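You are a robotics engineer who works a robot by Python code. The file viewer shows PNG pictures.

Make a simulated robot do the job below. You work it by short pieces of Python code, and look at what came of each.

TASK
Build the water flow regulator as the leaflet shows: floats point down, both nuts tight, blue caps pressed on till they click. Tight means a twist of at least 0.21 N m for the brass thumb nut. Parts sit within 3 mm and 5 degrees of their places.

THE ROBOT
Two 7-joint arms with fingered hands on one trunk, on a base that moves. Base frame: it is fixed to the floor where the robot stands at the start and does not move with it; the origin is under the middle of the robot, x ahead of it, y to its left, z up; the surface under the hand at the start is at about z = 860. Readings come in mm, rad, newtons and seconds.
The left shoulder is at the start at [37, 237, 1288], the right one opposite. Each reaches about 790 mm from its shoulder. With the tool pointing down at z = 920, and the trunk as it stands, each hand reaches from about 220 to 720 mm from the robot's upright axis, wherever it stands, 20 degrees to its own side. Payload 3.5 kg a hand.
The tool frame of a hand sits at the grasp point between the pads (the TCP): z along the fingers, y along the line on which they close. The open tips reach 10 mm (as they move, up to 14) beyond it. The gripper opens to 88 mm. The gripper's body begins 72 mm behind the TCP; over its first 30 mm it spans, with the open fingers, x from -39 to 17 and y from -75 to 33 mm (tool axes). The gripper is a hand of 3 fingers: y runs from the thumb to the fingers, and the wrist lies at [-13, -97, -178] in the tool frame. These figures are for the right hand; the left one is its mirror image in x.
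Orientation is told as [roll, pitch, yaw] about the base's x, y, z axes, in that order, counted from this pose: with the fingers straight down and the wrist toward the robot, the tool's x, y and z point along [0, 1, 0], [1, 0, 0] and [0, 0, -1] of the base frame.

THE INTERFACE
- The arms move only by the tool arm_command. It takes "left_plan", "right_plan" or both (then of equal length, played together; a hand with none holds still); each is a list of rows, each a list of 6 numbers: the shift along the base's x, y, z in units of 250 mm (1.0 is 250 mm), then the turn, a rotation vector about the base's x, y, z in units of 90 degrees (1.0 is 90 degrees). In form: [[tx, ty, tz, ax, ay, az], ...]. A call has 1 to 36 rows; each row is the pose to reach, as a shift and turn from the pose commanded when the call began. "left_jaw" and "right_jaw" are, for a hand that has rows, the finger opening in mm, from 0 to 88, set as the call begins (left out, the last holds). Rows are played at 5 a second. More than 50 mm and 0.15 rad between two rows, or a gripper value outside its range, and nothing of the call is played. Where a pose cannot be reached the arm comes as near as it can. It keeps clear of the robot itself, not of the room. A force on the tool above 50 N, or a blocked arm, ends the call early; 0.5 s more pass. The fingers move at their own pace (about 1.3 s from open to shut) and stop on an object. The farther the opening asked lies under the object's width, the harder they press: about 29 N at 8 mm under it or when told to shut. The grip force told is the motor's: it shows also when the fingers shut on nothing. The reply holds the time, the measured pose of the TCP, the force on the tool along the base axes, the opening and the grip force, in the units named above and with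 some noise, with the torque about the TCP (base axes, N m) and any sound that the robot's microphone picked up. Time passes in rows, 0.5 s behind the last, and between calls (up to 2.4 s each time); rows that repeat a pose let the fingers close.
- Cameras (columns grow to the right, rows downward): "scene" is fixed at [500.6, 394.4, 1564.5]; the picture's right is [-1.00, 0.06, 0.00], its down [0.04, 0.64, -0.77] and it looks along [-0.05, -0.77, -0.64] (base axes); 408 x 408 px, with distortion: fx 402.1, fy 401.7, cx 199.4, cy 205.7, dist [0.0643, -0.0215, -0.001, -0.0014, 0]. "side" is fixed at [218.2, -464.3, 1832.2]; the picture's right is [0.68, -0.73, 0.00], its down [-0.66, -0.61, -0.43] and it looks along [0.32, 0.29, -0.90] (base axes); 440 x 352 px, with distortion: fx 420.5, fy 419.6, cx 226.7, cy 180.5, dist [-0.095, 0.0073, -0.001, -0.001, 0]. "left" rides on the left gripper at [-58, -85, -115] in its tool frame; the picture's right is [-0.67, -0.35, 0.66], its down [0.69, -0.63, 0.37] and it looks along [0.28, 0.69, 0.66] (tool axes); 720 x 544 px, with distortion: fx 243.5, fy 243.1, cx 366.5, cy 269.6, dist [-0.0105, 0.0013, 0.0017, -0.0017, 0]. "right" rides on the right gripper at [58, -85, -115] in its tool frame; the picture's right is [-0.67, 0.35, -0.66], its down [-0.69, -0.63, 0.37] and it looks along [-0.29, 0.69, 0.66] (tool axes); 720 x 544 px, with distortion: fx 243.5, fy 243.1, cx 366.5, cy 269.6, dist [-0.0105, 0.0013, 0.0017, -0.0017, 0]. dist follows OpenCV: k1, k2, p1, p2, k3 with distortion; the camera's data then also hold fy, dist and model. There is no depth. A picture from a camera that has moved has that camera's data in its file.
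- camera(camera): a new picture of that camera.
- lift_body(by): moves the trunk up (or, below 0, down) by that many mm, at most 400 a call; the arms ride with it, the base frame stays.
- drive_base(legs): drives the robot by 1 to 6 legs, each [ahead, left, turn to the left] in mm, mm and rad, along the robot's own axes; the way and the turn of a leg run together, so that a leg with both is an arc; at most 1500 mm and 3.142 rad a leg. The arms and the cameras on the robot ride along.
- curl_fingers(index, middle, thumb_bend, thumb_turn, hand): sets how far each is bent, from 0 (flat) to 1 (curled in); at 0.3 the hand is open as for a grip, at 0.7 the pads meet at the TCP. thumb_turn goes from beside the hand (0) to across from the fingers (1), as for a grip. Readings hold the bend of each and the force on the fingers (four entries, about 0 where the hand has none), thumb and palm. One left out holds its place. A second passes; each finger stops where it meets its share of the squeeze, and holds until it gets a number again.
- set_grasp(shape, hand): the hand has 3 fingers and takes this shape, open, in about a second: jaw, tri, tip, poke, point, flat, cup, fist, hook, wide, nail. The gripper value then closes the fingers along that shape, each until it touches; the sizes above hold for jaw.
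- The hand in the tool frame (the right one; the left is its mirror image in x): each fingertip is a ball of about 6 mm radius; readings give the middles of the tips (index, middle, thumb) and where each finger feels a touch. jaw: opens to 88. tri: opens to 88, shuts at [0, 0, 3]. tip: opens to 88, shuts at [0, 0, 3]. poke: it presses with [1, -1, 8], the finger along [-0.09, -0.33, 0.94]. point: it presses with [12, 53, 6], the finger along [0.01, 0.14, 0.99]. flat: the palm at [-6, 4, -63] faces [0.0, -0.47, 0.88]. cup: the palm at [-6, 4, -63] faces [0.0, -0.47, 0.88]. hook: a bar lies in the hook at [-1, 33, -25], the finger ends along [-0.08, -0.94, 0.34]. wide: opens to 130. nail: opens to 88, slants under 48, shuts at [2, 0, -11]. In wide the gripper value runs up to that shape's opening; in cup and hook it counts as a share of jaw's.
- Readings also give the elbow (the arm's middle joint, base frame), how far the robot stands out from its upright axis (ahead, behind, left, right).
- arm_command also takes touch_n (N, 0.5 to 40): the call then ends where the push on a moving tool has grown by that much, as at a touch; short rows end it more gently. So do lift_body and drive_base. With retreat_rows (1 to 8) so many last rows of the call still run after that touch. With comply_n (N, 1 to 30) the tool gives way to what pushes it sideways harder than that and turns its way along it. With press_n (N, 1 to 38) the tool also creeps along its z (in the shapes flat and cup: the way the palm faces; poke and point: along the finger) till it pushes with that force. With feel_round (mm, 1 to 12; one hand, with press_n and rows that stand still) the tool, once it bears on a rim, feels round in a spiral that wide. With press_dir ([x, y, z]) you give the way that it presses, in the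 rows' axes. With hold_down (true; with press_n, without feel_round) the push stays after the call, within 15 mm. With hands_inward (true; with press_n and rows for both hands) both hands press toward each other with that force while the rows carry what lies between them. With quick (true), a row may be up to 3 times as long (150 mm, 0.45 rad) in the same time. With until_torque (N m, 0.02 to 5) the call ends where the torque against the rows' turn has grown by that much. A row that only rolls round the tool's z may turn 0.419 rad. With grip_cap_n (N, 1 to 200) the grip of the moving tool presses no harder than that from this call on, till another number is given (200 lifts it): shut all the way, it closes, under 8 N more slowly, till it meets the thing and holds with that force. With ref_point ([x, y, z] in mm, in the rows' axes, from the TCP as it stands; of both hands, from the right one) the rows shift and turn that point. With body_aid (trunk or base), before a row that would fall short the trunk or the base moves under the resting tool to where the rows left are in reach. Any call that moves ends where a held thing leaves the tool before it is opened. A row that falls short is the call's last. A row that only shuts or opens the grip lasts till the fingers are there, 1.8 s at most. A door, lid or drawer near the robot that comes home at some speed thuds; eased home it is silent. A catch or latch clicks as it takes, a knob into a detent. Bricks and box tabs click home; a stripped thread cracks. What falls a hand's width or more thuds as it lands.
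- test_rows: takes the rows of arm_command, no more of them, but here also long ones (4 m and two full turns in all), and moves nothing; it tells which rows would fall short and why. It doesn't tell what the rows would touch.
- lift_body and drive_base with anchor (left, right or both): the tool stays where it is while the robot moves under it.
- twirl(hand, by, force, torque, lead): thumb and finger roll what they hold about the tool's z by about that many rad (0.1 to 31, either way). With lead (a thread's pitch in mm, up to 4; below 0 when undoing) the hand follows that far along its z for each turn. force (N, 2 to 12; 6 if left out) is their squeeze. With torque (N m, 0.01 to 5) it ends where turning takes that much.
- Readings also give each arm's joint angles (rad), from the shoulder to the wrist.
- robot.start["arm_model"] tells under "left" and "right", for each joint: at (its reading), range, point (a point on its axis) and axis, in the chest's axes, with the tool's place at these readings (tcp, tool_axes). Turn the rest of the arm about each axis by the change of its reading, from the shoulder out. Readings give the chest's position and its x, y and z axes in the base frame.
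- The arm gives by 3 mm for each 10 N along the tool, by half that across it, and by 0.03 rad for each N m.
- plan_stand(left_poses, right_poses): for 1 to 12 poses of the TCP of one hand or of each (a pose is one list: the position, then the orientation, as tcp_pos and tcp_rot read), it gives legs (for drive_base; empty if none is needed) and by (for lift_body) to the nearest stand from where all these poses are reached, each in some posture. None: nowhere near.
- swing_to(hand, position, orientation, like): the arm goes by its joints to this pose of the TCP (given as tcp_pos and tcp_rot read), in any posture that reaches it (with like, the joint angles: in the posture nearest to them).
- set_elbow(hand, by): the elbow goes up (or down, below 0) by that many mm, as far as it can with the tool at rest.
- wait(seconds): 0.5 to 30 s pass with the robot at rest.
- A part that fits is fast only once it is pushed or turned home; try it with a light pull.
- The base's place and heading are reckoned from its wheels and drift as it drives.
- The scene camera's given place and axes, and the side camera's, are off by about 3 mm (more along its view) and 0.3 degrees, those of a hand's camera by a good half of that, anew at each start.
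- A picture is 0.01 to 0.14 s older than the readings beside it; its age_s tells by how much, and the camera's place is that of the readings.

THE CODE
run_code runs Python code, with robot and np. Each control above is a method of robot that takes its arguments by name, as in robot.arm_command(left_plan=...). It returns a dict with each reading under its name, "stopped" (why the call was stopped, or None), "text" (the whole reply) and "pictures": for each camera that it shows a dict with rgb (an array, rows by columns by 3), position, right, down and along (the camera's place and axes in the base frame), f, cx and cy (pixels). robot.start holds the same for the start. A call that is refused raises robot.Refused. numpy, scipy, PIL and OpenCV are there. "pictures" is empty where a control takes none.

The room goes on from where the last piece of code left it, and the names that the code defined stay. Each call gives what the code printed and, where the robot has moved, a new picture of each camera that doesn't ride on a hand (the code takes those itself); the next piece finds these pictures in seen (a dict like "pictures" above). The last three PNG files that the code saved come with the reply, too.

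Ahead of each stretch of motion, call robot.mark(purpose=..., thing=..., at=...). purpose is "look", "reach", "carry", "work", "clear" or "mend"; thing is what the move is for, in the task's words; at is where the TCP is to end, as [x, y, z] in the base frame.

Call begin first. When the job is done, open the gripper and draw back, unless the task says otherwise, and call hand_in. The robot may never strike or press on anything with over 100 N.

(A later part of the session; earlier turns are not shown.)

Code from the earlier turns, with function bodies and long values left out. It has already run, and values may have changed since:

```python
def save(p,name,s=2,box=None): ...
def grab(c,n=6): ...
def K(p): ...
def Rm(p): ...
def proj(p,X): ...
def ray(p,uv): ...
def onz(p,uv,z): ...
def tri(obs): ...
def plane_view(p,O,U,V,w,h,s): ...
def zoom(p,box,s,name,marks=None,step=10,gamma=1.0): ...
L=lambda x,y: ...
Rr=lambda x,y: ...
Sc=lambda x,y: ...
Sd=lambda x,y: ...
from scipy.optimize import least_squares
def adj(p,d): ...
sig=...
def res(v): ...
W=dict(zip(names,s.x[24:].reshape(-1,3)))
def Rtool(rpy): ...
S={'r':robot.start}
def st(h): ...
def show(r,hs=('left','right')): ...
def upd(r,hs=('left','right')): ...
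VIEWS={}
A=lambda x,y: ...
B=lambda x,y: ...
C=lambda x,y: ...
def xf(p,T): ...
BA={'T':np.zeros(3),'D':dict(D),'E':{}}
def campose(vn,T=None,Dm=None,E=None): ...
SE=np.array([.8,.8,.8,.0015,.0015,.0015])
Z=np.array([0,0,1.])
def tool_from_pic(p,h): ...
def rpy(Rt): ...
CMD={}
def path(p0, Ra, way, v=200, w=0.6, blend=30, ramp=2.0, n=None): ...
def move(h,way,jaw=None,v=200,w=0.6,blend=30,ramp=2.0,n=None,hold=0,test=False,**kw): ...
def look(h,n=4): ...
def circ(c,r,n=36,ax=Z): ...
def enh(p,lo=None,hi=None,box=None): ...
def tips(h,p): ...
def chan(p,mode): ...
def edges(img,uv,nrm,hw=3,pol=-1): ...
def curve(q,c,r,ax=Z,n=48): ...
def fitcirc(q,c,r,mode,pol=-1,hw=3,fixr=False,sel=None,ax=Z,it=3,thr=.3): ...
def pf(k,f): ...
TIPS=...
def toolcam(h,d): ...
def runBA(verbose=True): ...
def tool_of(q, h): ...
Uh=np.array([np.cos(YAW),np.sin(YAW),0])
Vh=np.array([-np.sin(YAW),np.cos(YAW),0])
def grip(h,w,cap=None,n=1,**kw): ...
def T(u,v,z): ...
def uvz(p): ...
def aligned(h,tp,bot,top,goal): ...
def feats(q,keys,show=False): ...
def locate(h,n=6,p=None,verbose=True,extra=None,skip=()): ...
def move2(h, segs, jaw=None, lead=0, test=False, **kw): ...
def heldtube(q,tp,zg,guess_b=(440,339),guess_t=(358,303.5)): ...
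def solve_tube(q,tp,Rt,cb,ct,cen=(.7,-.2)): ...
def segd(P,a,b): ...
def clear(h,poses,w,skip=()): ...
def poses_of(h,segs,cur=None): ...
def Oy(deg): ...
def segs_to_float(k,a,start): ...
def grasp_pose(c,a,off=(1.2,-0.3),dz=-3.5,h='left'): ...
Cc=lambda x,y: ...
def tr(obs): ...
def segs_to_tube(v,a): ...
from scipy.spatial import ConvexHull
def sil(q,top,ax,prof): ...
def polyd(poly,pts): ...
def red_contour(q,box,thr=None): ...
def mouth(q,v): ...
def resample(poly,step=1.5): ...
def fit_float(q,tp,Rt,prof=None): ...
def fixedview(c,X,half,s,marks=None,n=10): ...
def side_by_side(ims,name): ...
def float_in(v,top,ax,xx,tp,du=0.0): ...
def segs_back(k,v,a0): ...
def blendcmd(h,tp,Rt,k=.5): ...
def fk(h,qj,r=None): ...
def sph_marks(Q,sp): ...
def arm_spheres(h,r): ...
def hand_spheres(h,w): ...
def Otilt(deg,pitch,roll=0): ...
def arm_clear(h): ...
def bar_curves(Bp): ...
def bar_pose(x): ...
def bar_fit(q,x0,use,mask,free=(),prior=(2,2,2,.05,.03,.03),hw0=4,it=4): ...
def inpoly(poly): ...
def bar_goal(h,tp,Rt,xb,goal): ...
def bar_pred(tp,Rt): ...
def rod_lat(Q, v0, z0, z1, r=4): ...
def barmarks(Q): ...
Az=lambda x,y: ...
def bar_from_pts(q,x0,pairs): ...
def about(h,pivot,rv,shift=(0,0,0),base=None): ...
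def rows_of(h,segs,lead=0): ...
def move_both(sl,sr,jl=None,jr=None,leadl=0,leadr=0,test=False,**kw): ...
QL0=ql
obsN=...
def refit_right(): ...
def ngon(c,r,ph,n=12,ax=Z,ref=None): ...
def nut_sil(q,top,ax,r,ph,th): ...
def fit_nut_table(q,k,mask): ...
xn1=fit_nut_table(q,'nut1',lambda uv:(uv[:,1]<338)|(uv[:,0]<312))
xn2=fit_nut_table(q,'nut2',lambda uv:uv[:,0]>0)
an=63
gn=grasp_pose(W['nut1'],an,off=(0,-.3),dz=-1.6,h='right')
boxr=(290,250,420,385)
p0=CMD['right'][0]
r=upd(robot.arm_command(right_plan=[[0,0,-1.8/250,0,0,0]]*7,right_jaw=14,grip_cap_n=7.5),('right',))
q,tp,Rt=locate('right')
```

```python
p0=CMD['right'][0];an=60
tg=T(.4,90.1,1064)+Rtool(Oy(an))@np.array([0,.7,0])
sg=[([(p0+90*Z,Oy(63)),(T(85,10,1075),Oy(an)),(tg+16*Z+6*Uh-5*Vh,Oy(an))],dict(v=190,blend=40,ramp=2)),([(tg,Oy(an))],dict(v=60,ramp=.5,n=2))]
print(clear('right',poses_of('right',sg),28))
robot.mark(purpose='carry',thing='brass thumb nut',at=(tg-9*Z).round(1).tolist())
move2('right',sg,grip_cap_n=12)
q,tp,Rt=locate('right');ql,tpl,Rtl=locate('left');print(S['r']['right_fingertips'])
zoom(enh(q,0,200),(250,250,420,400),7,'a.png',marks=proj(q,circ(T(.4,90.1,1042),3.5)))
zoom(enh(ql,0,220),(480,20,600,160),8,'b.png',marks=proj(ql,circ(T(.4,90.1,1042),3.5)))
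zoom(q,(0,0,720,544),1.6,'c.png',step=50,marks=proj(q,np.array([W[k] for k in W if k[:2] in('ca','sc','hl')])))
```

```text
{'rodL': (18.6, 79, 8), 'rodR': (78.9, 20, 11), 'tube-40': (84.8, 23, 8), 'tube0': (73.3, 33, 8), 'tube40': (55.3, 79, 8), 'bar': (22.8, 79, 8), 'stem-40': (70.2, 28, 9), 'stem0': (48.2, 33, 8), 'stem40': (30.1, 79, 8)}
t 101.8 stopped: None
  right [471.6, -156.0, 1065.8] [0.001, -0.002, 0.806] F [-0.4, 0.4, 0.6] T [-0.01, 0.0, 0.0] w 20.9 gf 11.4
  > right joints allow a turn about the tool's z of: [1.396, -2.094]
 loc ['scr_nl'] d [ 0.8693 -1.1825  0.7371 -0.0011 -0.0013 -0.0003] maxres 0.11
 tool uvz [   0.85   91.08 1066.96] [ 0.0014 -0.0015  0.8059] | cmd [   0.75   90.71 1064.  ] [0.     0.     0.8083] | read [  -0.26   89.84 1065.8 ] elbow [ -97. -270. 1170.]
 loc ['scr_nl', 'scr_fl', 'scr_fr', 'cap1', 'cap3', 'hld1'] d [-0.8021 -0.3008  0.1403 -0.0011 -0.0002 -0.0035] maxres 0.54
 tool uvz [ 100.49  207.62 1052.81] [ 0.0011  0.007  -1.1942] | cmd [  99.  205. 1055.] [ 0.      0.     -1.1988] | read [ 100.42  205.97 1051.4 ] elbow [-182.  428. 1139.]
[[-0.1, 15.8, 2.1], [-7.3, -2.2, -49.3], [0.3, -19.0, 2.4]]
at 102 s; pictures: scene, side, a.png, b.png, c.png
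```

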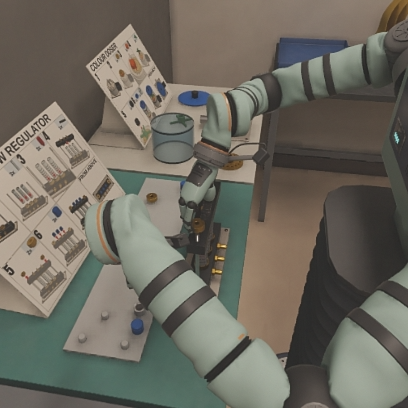

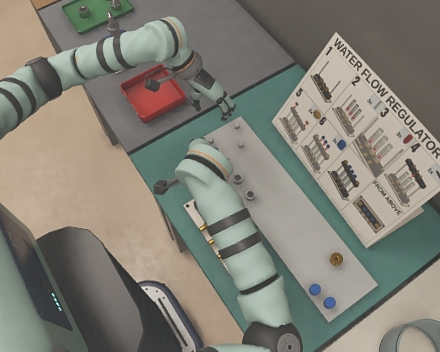

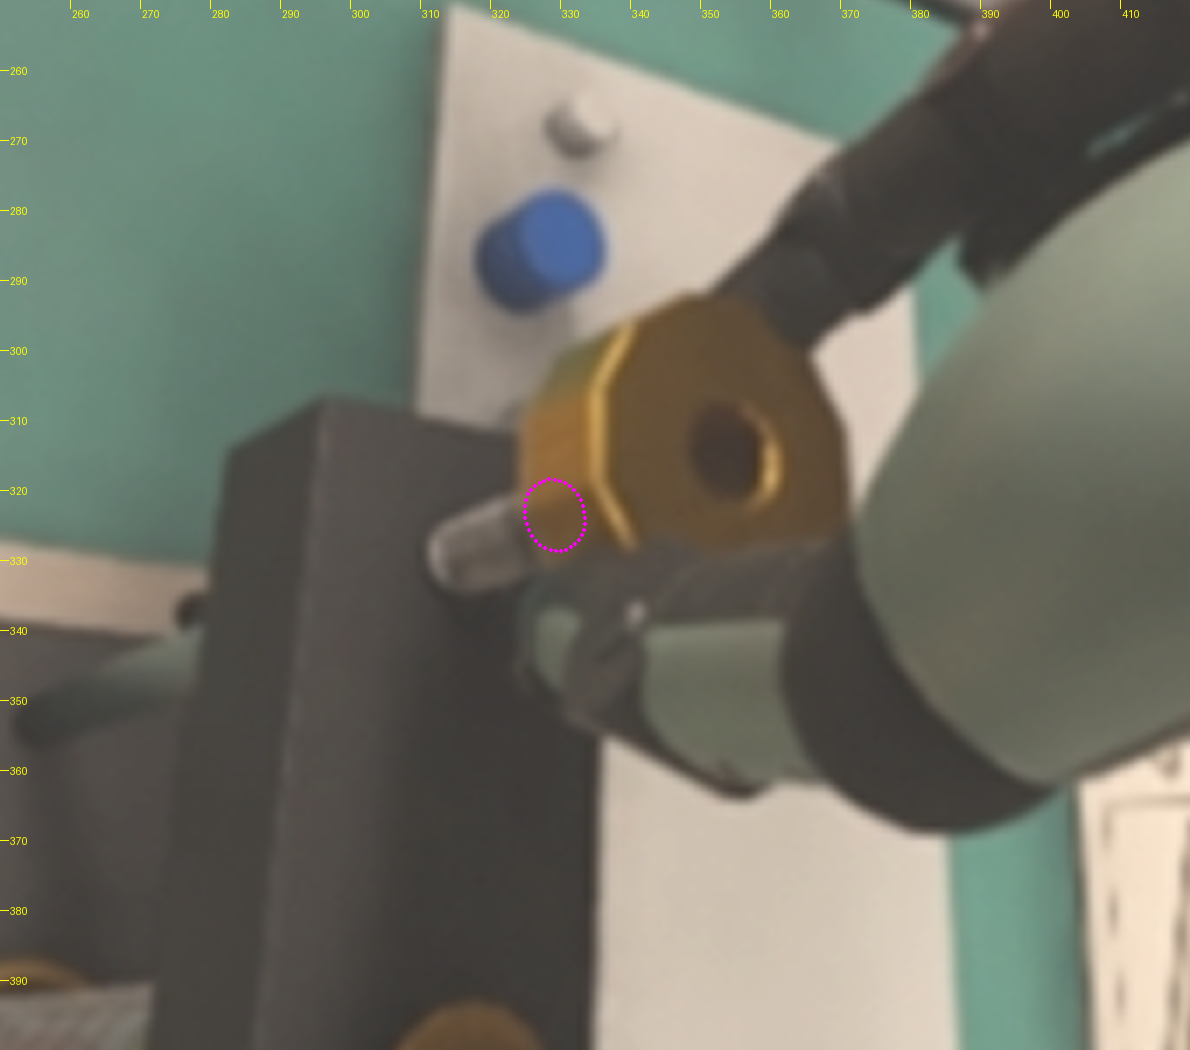

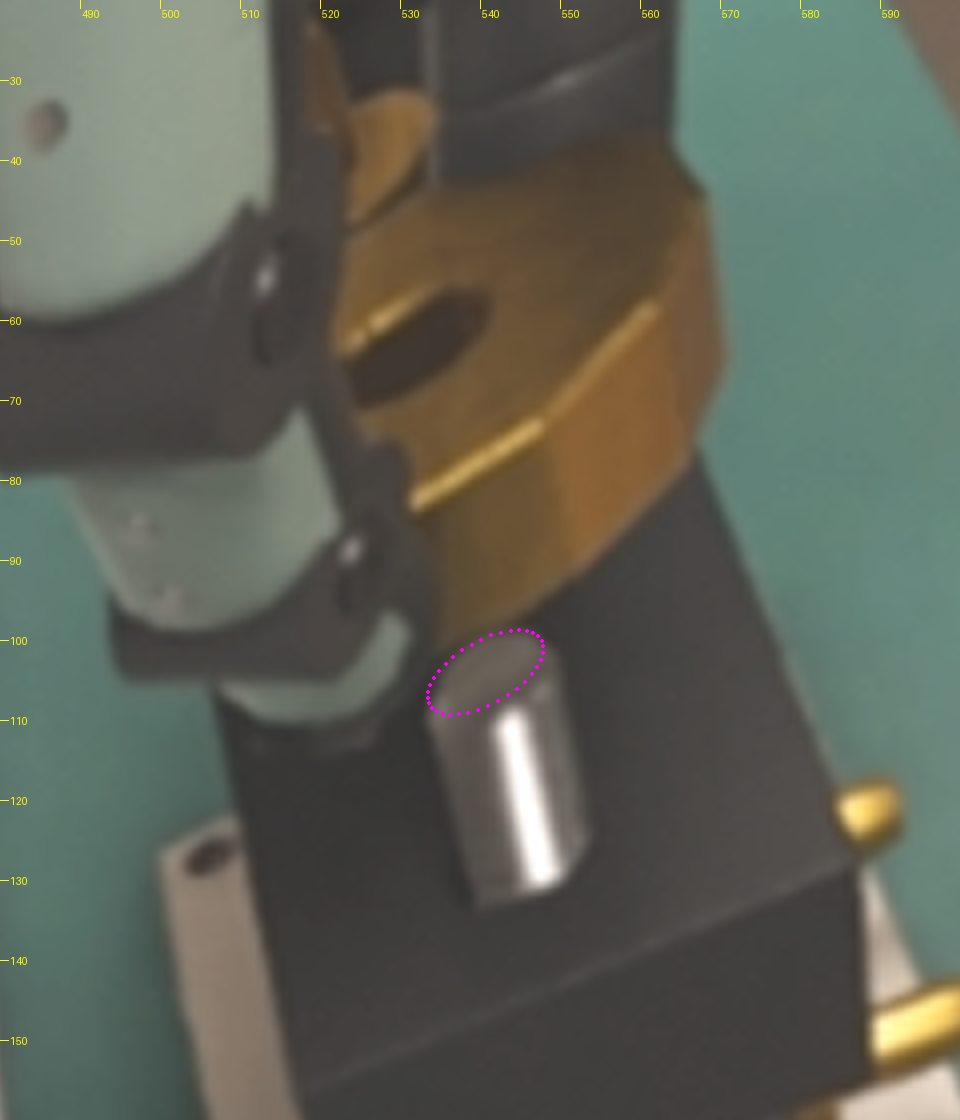

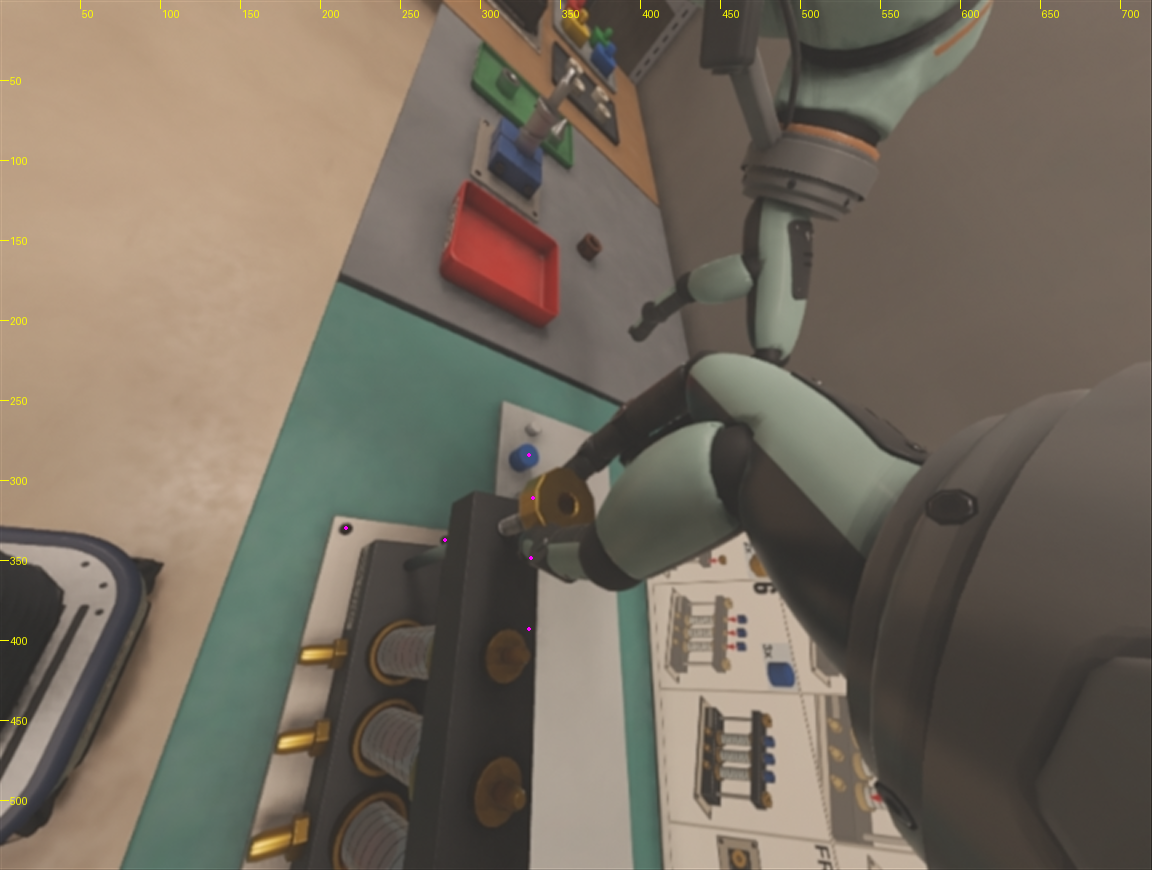

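```python
def relocate(q,h,extra,wt=.4):
    q0=adj(q['raw'],BA['D'][h]);P=[W[k] for k in q['obs']]+[e[0] for e in extra];U_=[q['obs'][k] for k in q['obs']]+[e[1] for e in extra]
    s=least_squares(lambda d:np.r_[d/np.array([1,1,1,.002,.002,.002]),((proj(adj(q0,d),P)-np.array(U_))/wt).ravel()],np.zeros(6),loss='soft_l1')
    q2=adj(q0,s.x);q2['obs']=q['obs'];q2['raw']=q['raw'];print(' reloc d',s.x.round(4),'res',(s.fun[6:]*wt).round(1));return q2
RL=T(.4,90.1,0);RR=T(.2,-90.0,0)
fr=fitcirc(ql,RL+1042*Z,3.5,'gray',pol=0,hw=1.5);pf('rodtop',fr)
ql2=relocate(ql,'left',[(RL+1042*Z,(540.7,103.9))])
xbl,mk=bar_fit(ql2,np.array([.3,0,1024,0,0,0]),('endL','neartop','vL'),lambda uv:(uv[:,1]>80),prior=(.7,.7,.2,.001,.003,.005),hw0=2)
ob,Rb=bar_pose(xbl)
fc=fitcirc(q,W['cap1'],11.5,'blue');pf('cap1',fc)
fd={v:fitcirc(q,ob+Rb@[0,v,5.6],9.05,'brass') for v in(40,0)}
for v in fd: pf('disc',fd[v])
q2=relocate(q,'right',[(W['cap1'],fc['uv']),(ob+Rb@[-17.74,104.62,0],(296.3,306.3)),(ob+Rb@[-17.74,104.62,-23.35],(282.2,314.6)),(ob+Rb@[0,40,5.6],fd[40]['uv']),(ob+Rb@[0,0,5.6],fd[0]['uv'])])
tp,Rt=tool_of(q2,'right');print('tool',uvz(tp),rpy(Rt))
print('rod lateral',rod_lat(q2,90,1026,1034,r=3.9))
def nut_fit(views,x0):
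    # x: top centre (uvz), tilt u, tilt v, phase
    def un(x):
        ax=Z+x[3]*Uh+x[4]*Vh;return T(*x[:3]),ax/np.linalg.norm(ax)
    def f(x):
        top,ax=un(x);out=[]
        for Q,o in views:
            for key,d,r_ in(('top',0,14.45),('edge',0,14.75),('bot',10.2,14.75)):
                if key not in o: continue
                c=proj(Q,ngon(top-ax*d,r_,x[5],ax=ax));u=np.array(o[key]);j=np.linalg.norm(u[:,None]-c[None],axis=2).argmin(1);out.append((c[j]-u).ravel())
            if 'hole' in o: out.append((proj(Q,top)[0]-o['hole']))
        return np.concatenate(out)
    s=least_squares(f,x0,loss='soft_l1',f_scale=.7,x_scale=[1,1,1,.03,.03,.05]);top,ax=un(s.x)
    print('nut top',s.x[:3].round(2),'tilt deg',np.degrees(s.x[3:5]).round(1),'bottom',uvz(top-17.3*ax).round(2),'rms %.2f'%np.sqrt(np.mean(s.fun**2)))
    return top,ax,s.x
oR=dict(top=[(335.3,305.3),(335.2,318.9),(340.4,328.5),(340.3,296)],edge=[(350,291.4),(366,301),(370.9,312),(371.6,323)],bot=[(324.3,310),(324.2,321.5),(330.3,300)],hole=(354.8,314.5))
oL=dict(top=[(531.3,83),(547.8,73),(562,58.2)],edge=[(568.3,44.5)],bot=[(552.5,91),(566.5,77.5),(570.8,65)],hole=(531.7,62.7))
x0=np.r_[uvz(tp+2.7*Z),0,0,np.radians(15)]
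nut_fit([(q2,oR)],x0);nut_fit([(ql2,oL)],x0)
top,ax,xn=nut_fit([(q2,oR),(ql2,oL)],x0);print('in tool',Rt.T@(top-tp),Rt.T@ax)
mk=lambda Q:proj(Q,np.vstack([ngon(top,14.75,xn[5],ax=ax),ngon(top-10.2*ax,14.75,xn[5],ax=ax),circ(top,4.3,16,ax),circ(RL+1042*Z,3.5,16),circ(RL+1024*Z,3.9,16)]))
side_by_side([zoom(enh(q2,0,200),(300,280,385,350),9,None,marks=mk(q2)),zoom(enh(ql2,0,220),(495,25,585,140),6,None,marks=mk(ql2))],'a.png')
```

```text
rodtop [ 472.59 -154.88 1042.  ] r 3.91 [540.86 105.27] med 0.37 n 44
 reloc d [-0.796  -0.1955  0.2318 -0.0012 -0.0004 -0.0031] res [ 0.1  0.2  0.1  0.1 -0.  -0.5 -0.4 -0.2  0.3  0.3 -0.1 -0.  -0.   0. ]
bar [   0.22    0.21 1023.99] [-0.   -0.02 -0.41] {} {'neartop': (11, -0.11), 'endL': (14, 0.0), 'vL': (6, 0.19)}
cap1 [594.51 -71.73 888.14] r 11.16 [330.36 284.06] med 0.10 n 48
disc [ 461.09 -206.03 1029.58] r 9.14 [316.61 409.42] med 0.12 n 48
disc [ 451.12 -245.3  1029.59] r 9.08 [311.6  494.01] med 0.18 n 45
 reloc d [-0.0426 -1.977   2.8804  0.0007 -0.001  -0.0001] res [-0.1  0.6  0.6  0.3  0.1 -0.   0.1 -0.3 -0.2  0.  -0.1 -0.1]
tool [   1.2348   92.5256 1065.1448] [ 0.0008 -0.      0.8049]
rod lateral (array([-0.429 ,  0.9033]), np.float64(0.565817261317183), np.float64(4.026731761465332))
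nut top [   0.42   90.77 1067.81] tilt deg [ 0.6 -1.1] bottom [   0.23   91.1  1050.52] rms 0.58
nut top [   0.3    90.12 1067.57] tilt deg [ 0.1 -0.1] bottom [   0.25   90.14 1050.27] rms 0.47
nut top [   0.29   90.73 1067.98] tilt deg [ 0.6 -1. ] bottom [   0.1    91.03 1050.68] rms 0.57
in tool [-0.0871 -2.0262 -2.8309] [-0.0174 -0.0096 -0.9998]
at 102 s; pictures: a.png
```

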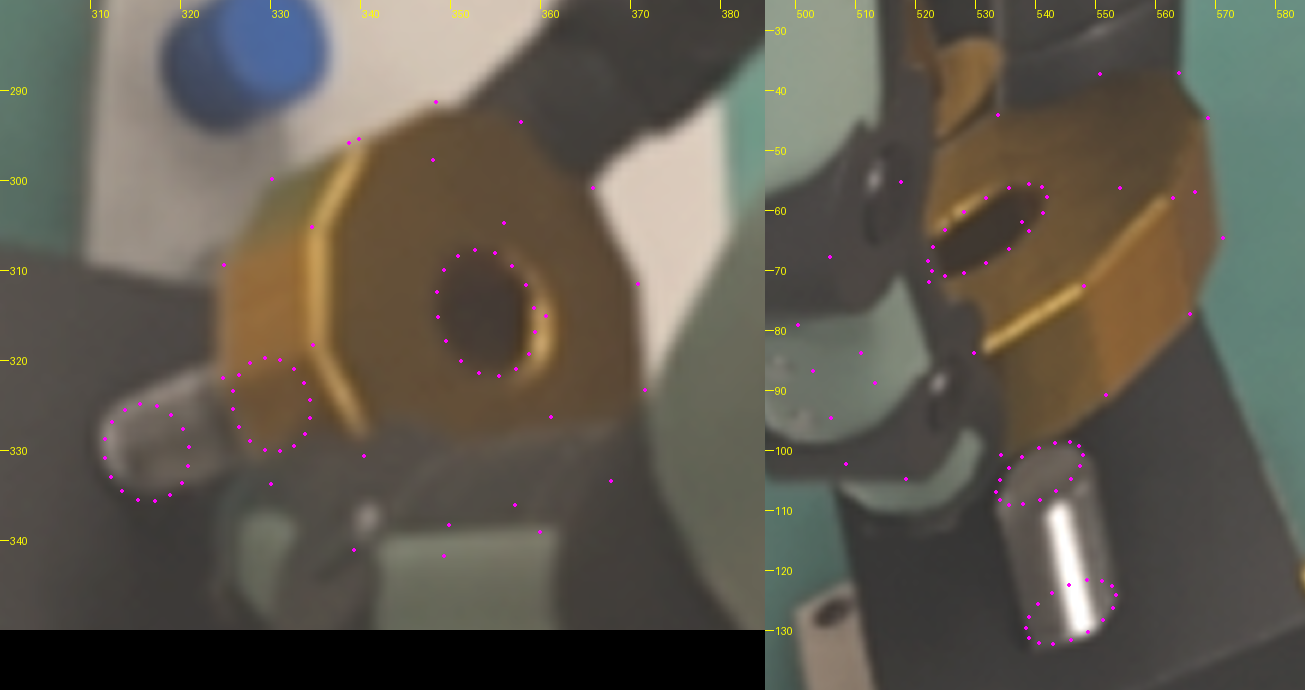

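```python
p0,R_=CMD['right'];o=rpy(R_);d=-0.25*Vh+0.1*Uh
r=move('right',[(p0+d-5*Z,o),(p0+d-22*Z,o)],v=14,blend=1,ramp=.5,touch_n=2)
def nutlook(showl=True):
    q,tp,Rt=locate('right');ql,_,_=locate('left',verbose=False)
    ims=[zoom(enh(q,0,200),(290,270,400,380),7,None)]
    if showl: ims.append(zoom(enh(ql,0,220),(490,40,600,160),6.4,None))
    side_by_side(ims,'a.png');print(S['r']['right_fingertips'],S['r']['right_finger forces']);return q,tp,Rt,ql
q,tp,Rt,ql=nutlook()
```

```text
t 104.4 stopped: stopped in row 9 (right hand): the force on the tool changed by as much as was asked; the commanded pose now lies on the row's line, as far along as the tool got
  right [472.0, -157.4, 1043.2] [0.002, -0.003, 0.806] F [-2.2, 1.7, -2.2] T [0.02, 0.0, 0.01] w 20.3 gf 11.8
  > right joints allow a turn about the tool's z of: [1.396, -2.269]
  > stopped in row 9 (right hand): the force on the tool changed by as much as was asked; the commanded pose now lies on the row's line, as far along as the tool got
  CMD reset to [ 471.6 -154.5 1043.5]
 loc ['scr_nl', 'cap1'] d [ 1.2838  0.4154  0.2489  0.0008 -0.0016 -0.0002] maxres 0.22
 tool uvz [   0.86   90.92 1044.17] [ 0.0014 -0.0015  0.8055] | cmd [  -0.58   91.34 1043.53] [0.     0.     0.8083] | read [   0.46   88.58 1043.2 ] elbow [-104. -272. 1151.]
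[[-0.1, 15.8, 2.1], [-7.3, -2.2, -49.3], [0.3, -19.0, 2.4]] [11.1, 0.0, 0.0, 0.1, 11.3, 0.0]
at 104 s; pictures: scene, side, a.png
```

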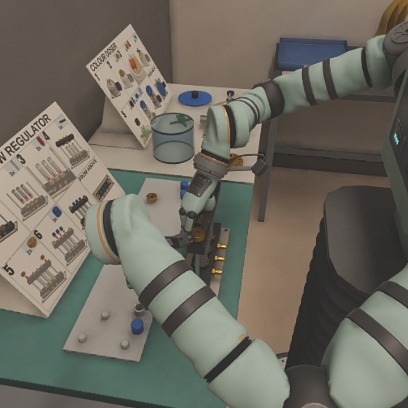

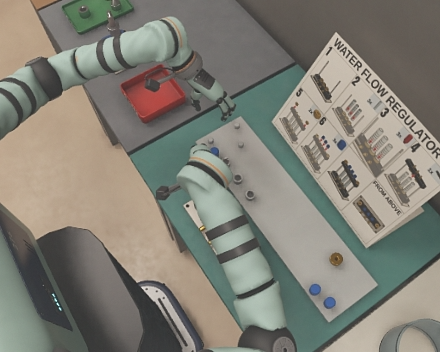

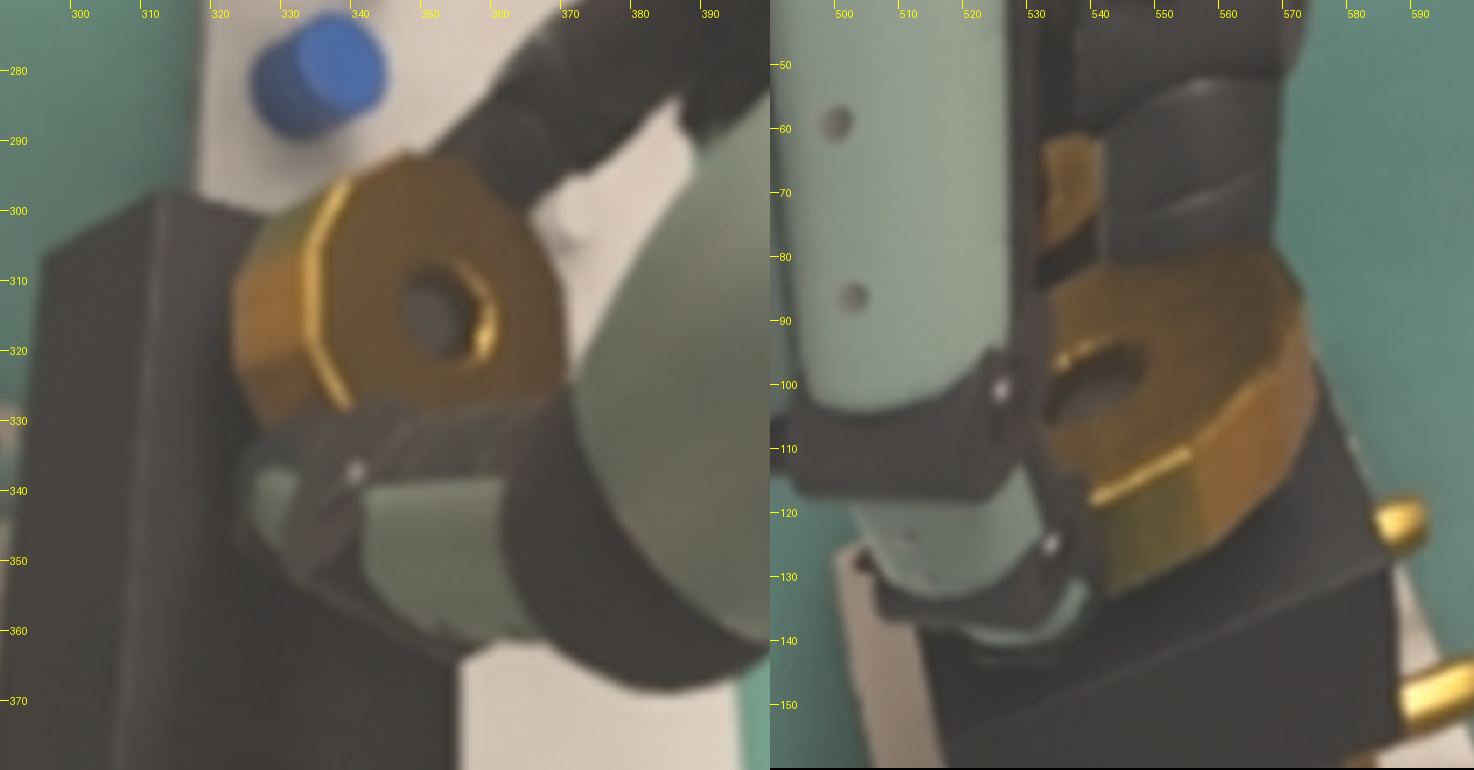

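```python
def nut_from_left(ql,oL,z0=1045):
    q2=relocate(ql,'left',[]);return nut_fit([(q2,oL)],np.r_[.4,90.1,z0,0,0,np.radians(15)])
B2=lambda x,y:(490+(x-770)/6.4,40+y/6.4)
o=dict(top=[B2(1092,501),B2(1191,451),B2(1272,372)],edge=[B2(1305,295)],bot=[B2(1208,549),B2(1286,475),B2(1317,397)],hole=B2(1092,381))
nut_from_left(ql,o)
print('hole height if on the axis',[ (z,(proj(ql,RL+z*Z)[0]-o['hole']).round(1)) for z in (1044,1045,1046,1047)])
robot.mark(purpose='work',thing='brass thumb nut',at=st('right')[0].round(1).tolist())
r=upd(robot.twirl(hand='right',by=6.28,force=6,torque=0.15,lead=1.25),('right',))
q,tp,Rt,ql=nutlook()
```

```text
reloc d [-0.6602 -0.3256  0.2832 -0.0009 -0.0001 -0.0037] res [ 0.1  0.1  0.   0.1 -0.5 -0.2  0.1 -0.   0.1  0.1 -0.1 -0. ]
nut top [   0.09   92.06 1046.26] tilt deg [-1.2  0. ] bottom [   0.46   92.06 1028.97] rms 0.35
hole height if on the axis [(1044, array([-0.6,  1.6])), (1045, array([-1. ,  0.2])), (1046, array([-1.3, -1.2])), (1047, array([-1.6, -2.7]))]
t 124.9 stopped: None
  right [472.7, -156.6, 1044.2] [-0.001, 0.004, 0.806] F [0.8, 0.4, -0.7] T [0.0, -0.04, 0.03] w 28.1 gf 0.0
  > fingers rolled: 6.231
  > strokes: 10
 loc ['scr_nl', 'cap1'] d [ 0.6952 -0.7803  0.1006 -0.0006 -0.0011 -0.0005] maxres 0.18
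 tool uvz [   1.56   90.39 1043.34] [-0.0008  0.0033  0.8075] | cmd [  -0.58   91.34 1043.53] [0.     0.     0.8083] | read [   0.95   89.52 1044.2 ] elbow [-104. -273. 1153.]
[[5.4, 20.0, 3.7], [-6.8, -1.3, -42.8], [-6.2, -21.9, 2.7]] [0.1, 0.0, 0.0, 0.0, 0.0, 0.1]
at 125 s; pictures: scene, side, a.png
```

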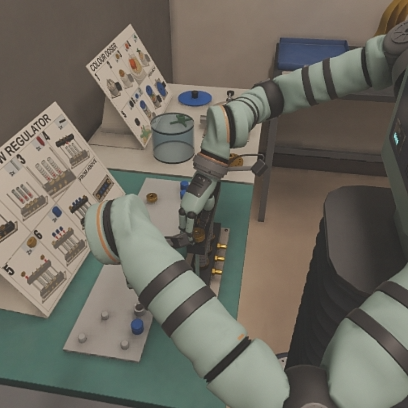

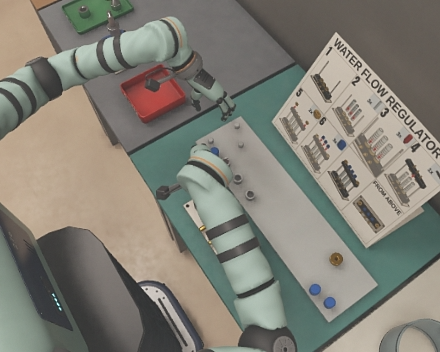

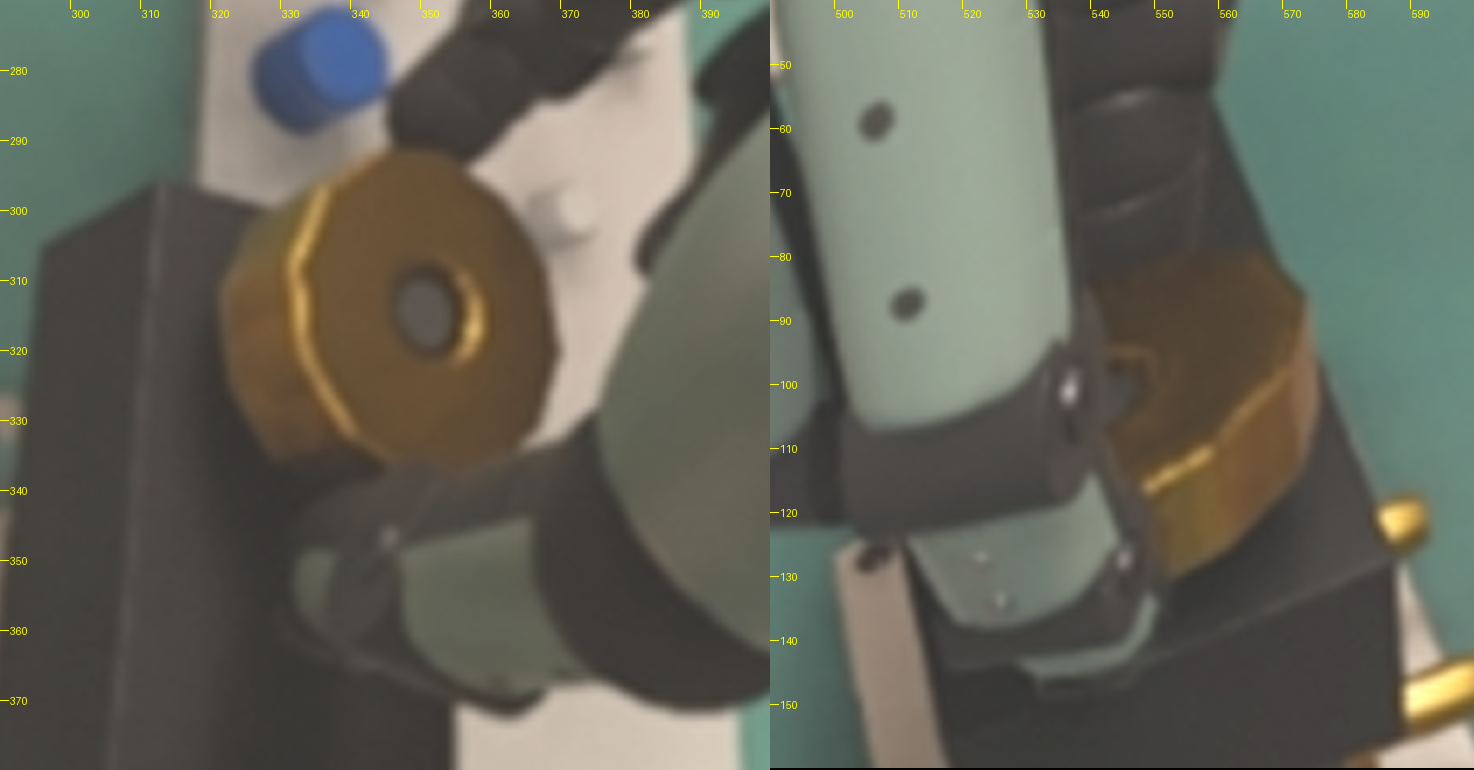

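```python
A2=lambda x,y:(290+x/7,270+y/7)
def nut_on_rod(q,R_,z0,mask,ph=None):
    # nut upright on the rod: fit height and phase from its outline
    img=chan(q,'brass');best=None
    for ph0 in (0,.13,.26,.39):
        x=np.r_[0,0,z0,ph0]
        for it in range(3):
            S_=lambda x:nut_sil(q,R_+x[0]*Uh+x[1]*Vh+x[2]*Z,Z,14.75,x[3],10.2)
            uv,nr=resample(S_(x));e,g=edges(img,uv,nr,3.5 if it==0 else 1.5,-1);m=mask(uv)&(g>.3*np.percentile(g,70))
            s=least_squares(lambda x:np.r_[polyd(S_(x),e[m])/.5,x[:2]/.15],x,loss='soft_l1');x=s.x
        if best is None or s.cost/m.sum()<best[0]: best=(s.cost/m.sum(),x)
    x=best[1];print('nut z %.2f off'%x[2],x[:2].round(2),'phase %.1f'%(np.degrees(x[3])%30),'cost %.2f'%best[0]);return x
xl=nut_on_rod(ql,RL,1044,lambda uv:(uv[:,0]>553))
qq=relocate(q,'right',[(ob+Rb@[-17.74,104.62,0],A2(161,180)),(ob+Rb@[-17.74,104.62,-23.35],A2(41,246))])
xr=nut_on_rod(qq,RL,1044,lambda uv:(uv[:,1]<331))
print('rod tip centre',A2(425,311),proj(qq,RL+1042*Z),'hole centre',A2(436,313))
```

```text
nut z 1043.01 off [-0.45  0.06] phase 23.9 cost 0.15
 reloc d [ 0.0579 -2.0178  0.2882  0.0011 -0.002   0.0009] res [ 0.1  0.5  0.4  0.4 -0.4 -0.3  0.1 -0.3]
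nut z 1043.83 off [-0.76  0.16] phase 24.3 cost 0.32
rod tip centre (350.7142857142857, 314.42857142857144) [[350.339 315.501]] hole centre (352.2857142857143, 314.7142857142857)
at 125 s; pictures: none, as the robot has not moved
```

```python
r=upd(robot.twirl(hand='right',by=14,force=8,torque=0.28,lead=1.25),('right',))
print(r['text'])
q,tp,Rt,ql=nutlook()
xl=nut_on_rod(ql,RL,1042,lambda uv:(uv[:,0]>553))
zoom(ql,(440,0,660,290),4,'b.png')
```

```text
t 169.2 stopped: None
  right [471.8, -156.4, 1040.2] [-0.001, 0.004, 0.806] F [-0.9, 0.4, -0.2] T [0.02, -0.01, -0.01] w 28.4 gf 0.1
  > fingers rolled: 14.015
  > strokes: 21
time: 169.2
left_tcp_pos: [596.9, -67.0, 1051.4]
left_tcp_rot: [-0.001, 0.004, -1.192]
left_ft_force: [-0.3, -0.3, -1.5]
left_mean force: [-0.15, 0.02, 0.0]
left_ft_torque: [0.0, 0.03, 0.0]
left_gripper_width: 49.9
left_gripper_force: 0.1
left_shape: jaw
left_bend: [0.47, 0.47, 0.47, 1.0]
left_finger forces: [0.0, 0.1, 0.1, 0.0, 0.0, 0.0]
left_fingertips: [[-4.8, 31.3, 2.4], [10.0, 30.8, 5.0], [0.4, -31.8, 2.2]]
left_joint angles: [0.712, 0.813, -0.398, 1.689, 1.731, -1.602, 0.154]
left_elbow: [371.0, 213.0, 1139.7]
right_tcp_pos: [471.8, -156.4, 1040.2]
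right_tcp_rot: [-0.001, 0.004, 0.806]
right_ft_force: [-0.9, 0.4, -0.2]
right_mean force: [-0.71, -1.23, 0.18]
right_ft_torque: [0.02, -0.01, -0.01]
right_gripper_width: 28.4
right_gripper_force: 0.1
right_shape: tip
right_bend: [0.56, 0.96, 0.6, 1.0]
right_finger forces: [0.0, 0.1, 0.0, 0.0, 0.1, 0.1]
right_fingertips: [[4.4, 20.4, 3.2], [-6.8, -1.3, -42.8], [-5.1, -22.2, 3.3]]
right_joint angles: [1.065, 0.37, -0.981, 1.794, 1.316, -1.496, 0.826]
right_elbow: [283.2, -483.5, 1150.2]
trunk travel left (down, up): [-352.0, 103.0]
robot x, y, heading: [50.5, -144.6, -0.241]
stands out: [555.0, 256.0, 505.0, 331.0]
chest position: [38.4, -140.5, 1277.1]
chest axes: [[0.9702, -0.2401, -0.0322], [0.2402, 0.9707, -0.0009], [0.0314, -0.0068, 0.9995]]
fingers rolled: 14.015
strokes: 21
 loc ['scr_nl'] d [ 1.4208 -1.2447  0.8627 -0.0011 -0.0016 -0.0003] maxres 0.11
 tool uvz [   1.14   90.44 1039.63] [0.0005 0.0018 0.8085] | cmd [  -0.58   91.34 1043.53] [0.     0.     0.8083] | read [   0.03   89.5  1040.2 ] elbow [-106. -273. 1150.]
[[4.4, 20.4, 3.2], [-6.8, -1.3, -42.8], [-5.1, -22.2, 3.3]] [0.0, 0.1, 0.0, 0.0, 0.1, 0.1]
nut z 1039.85 off [-0.42  0.08] phase 13.1 cost 0.17
at 169 s; pictures: scene, side, a.png, b.png
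```

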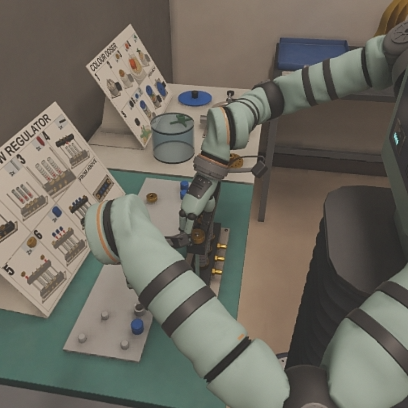

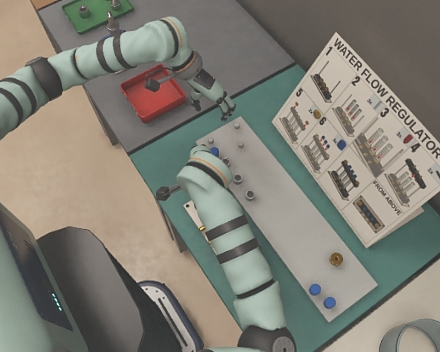

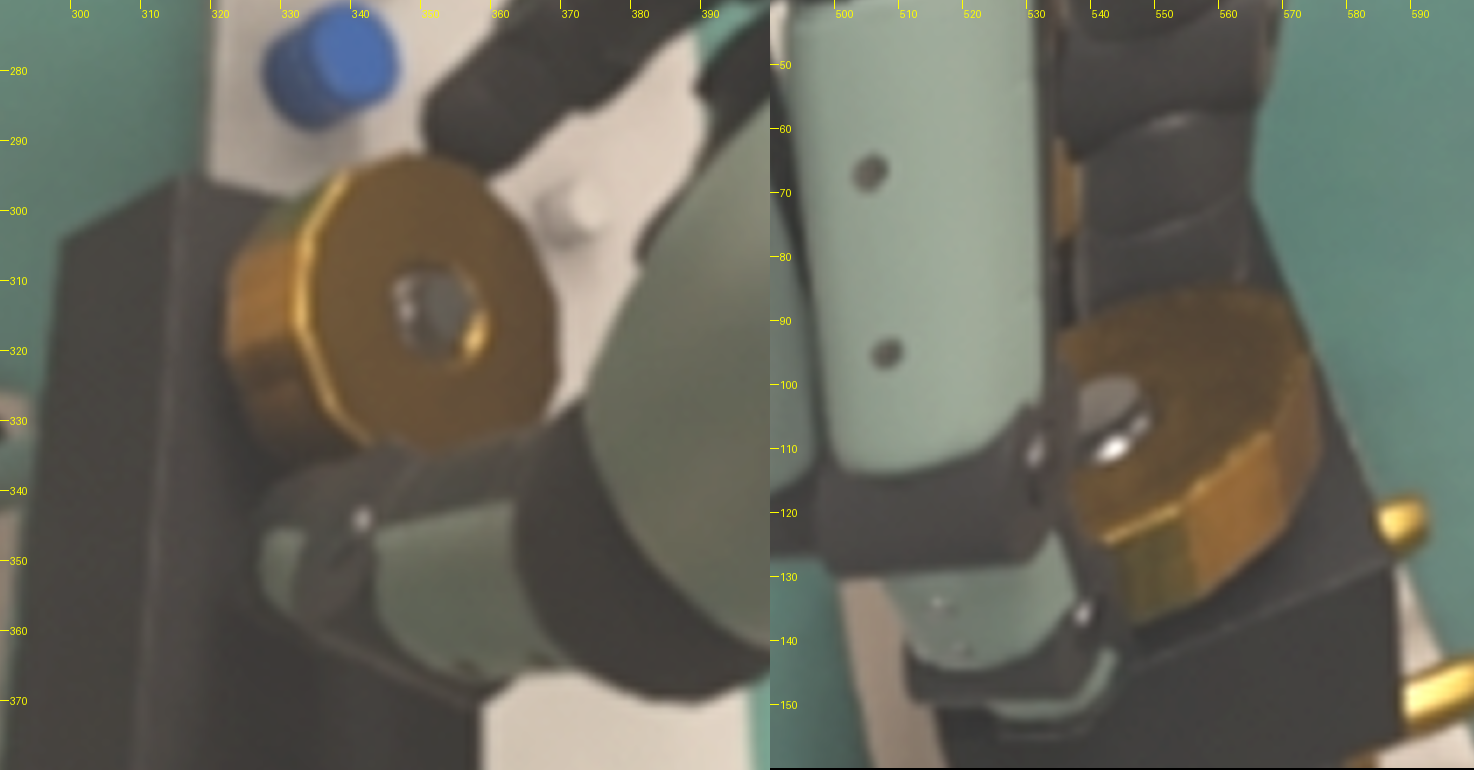

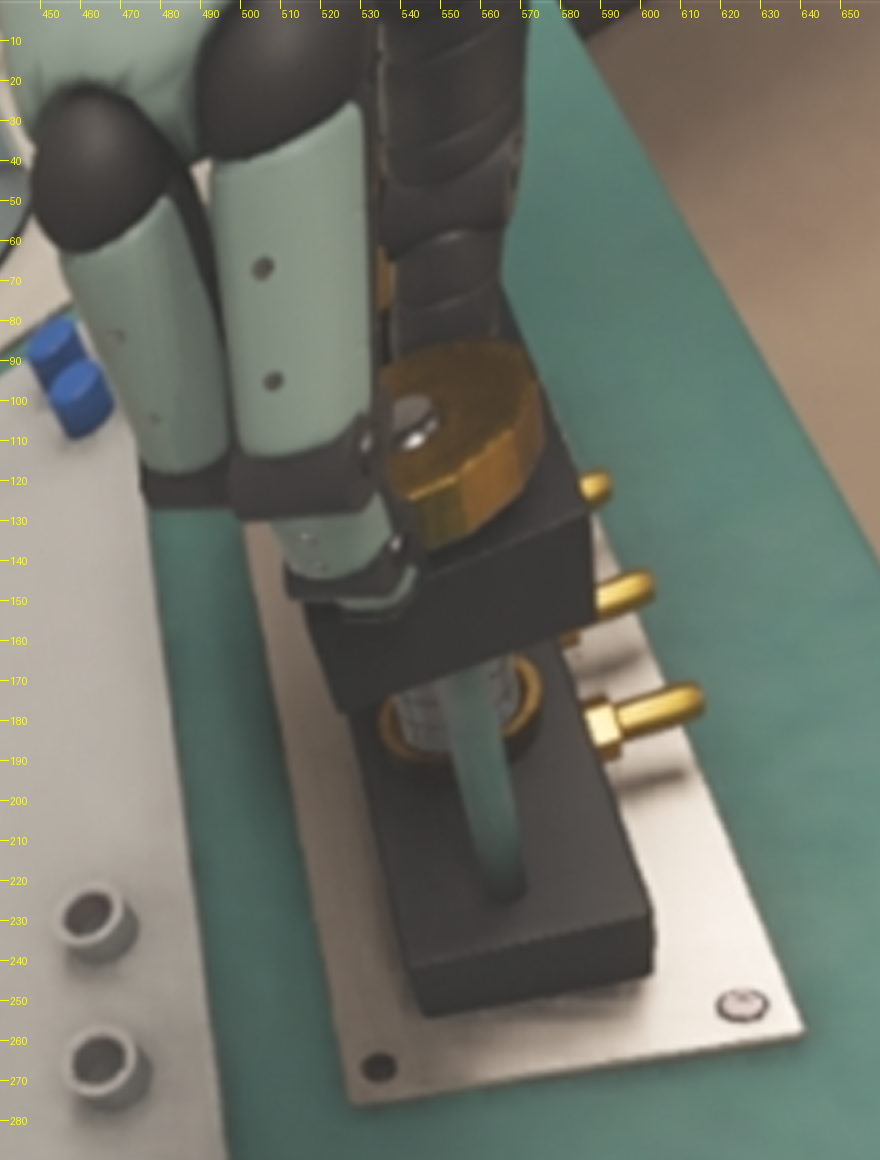

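```python
def barcheck(ql):
    x,mk=bar_fit(ql,np.array([.3,0,1024,0,0,0]),('endL','neartop','vL','nearbot'),lambda uv:(uv[:,0]>572)|(uv[:,1]>153),prior=(.7,.7,2,.001,.003,.005),hw0=2.5)
    return x
barcheck(ql2);barcheck(ql)
side_by_side([zoom(enh(Q,0,160),(505,90,600,190),7,None) for Q in (QL0,ql)],'a.png')
side_by_side([fixedview('scene',T(0,60,1020),30,12)[1],fixedview('side',T(0,-80,1020),30,12)[1]],'b.png')
```

```text
bar [   0.2    -0.02 1023.86] [-0.    0.03 -0.39] {} {'nearbot': (10, -0.55), 'neartop': (9, -0.1), 'endL': (5, -0.09), 'vL': (6, 0.2)}
bar [   0.07    0.   1023.84] [-0.    0.02 -0.47] {} {'nearbot': (8, -0.96), 'neartop': (9, -0.01), 'endL': (3, -0.11), 'vL': (6, 0.1)}
at 169 s; pictures: a.png, b.png
```

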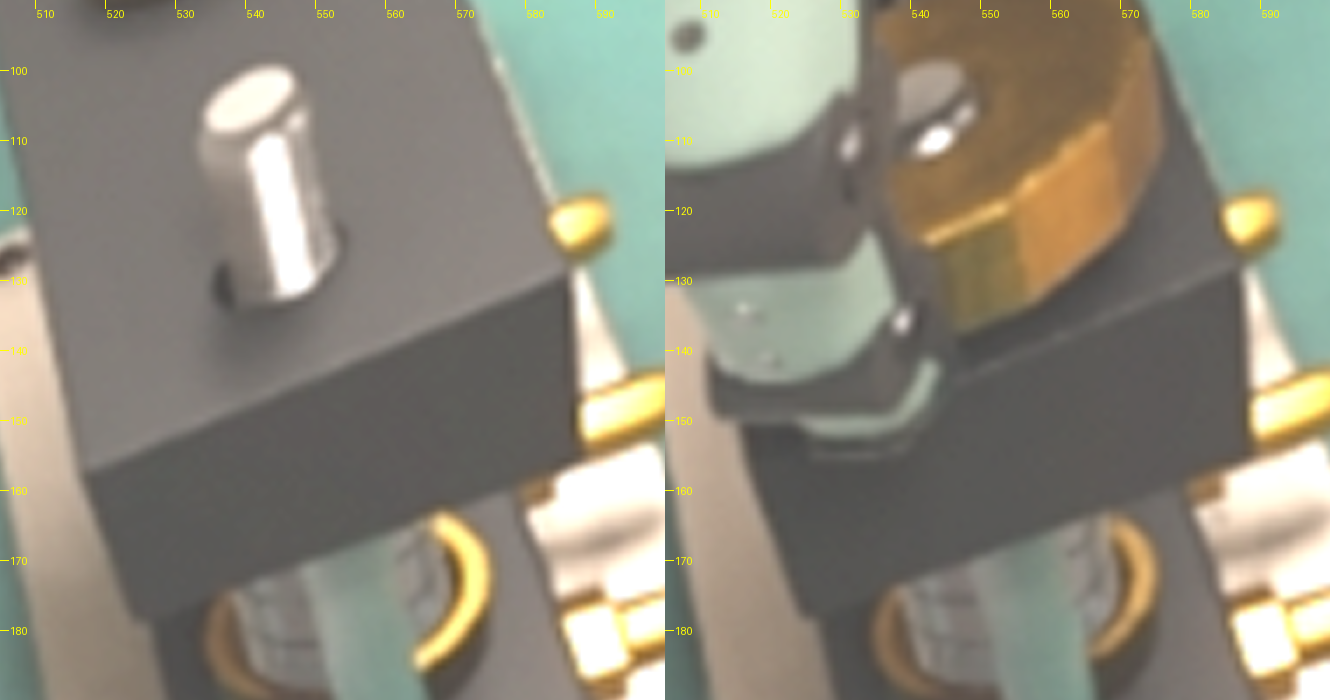

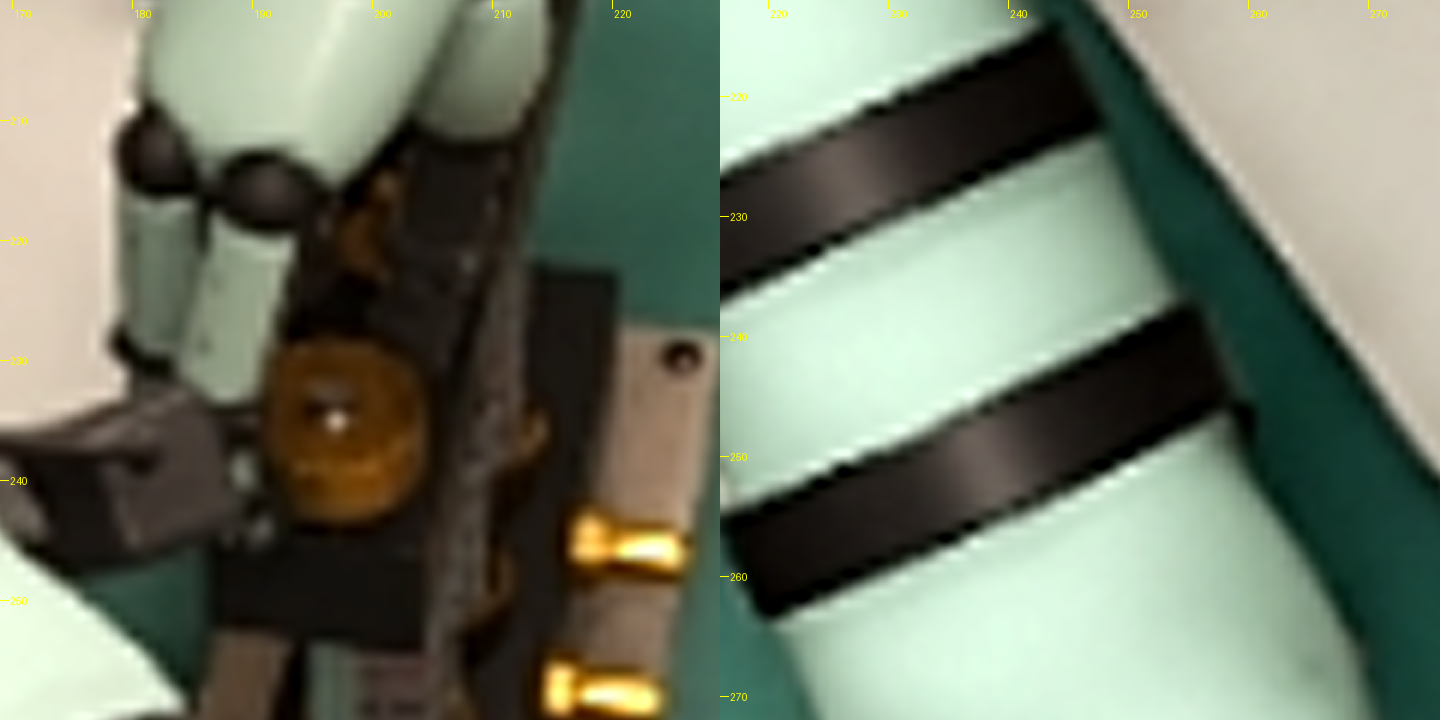

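```python
r=upd(robot.twirl(hand='right',by=6.3,force=8,torque=0.28,lead=1.4),('right',))
q,tp,Rt,ql=nutlook()
xl=nut_on_rod(ql,RL,1039.5,lambda uv:(uv[:,0]>553));barcheck(ql)
```

```text
t 193.8 stopped: None
  right [472.0, -156.3, 1037.2] [-0.001, 0.004, 0.806] F [0.3, -1.1, -0.9] T [-0.01, 0.02, 0.01] w 23.2 gf 0.0
  > fingers rolled: 6.336
  > strokes: 11
 loc ['scr_nl'] d [ 1.715  -1.242   0.9222 -0.0011 -0.0017 -0.0003] maxres 0.12
 tool uvz [   0.82   90.6  1038.7 ] [-0.0007  0.0024  0.8078] | cmd [  -0.58   91.34 1043.53] [0.     0.     0.8083] | read [   0.2    89.65 1037.2 ] elbow [-106. -273. 1150.]
[[7.7, 20.0, 3.4], [-7.8, -1.5, -42.6], [-8.6, -18.8, 2.6]] [0.1, 0.0, 0.0, 0.1, 0.3, 0.1]
nut z 1038.35 off [-0.37  0.08] phase 8.9 cost 0.15
bar [  -0.17    0.09 1023.76] [0.   0.   0.21] {} {'nearbot': (6, -0.46), 'neartop': (10, 0.09), 'endL': (5, 0.13), 'vL': (6, -0.27)}
at 194 s; pictures: scene, side, a.png
```

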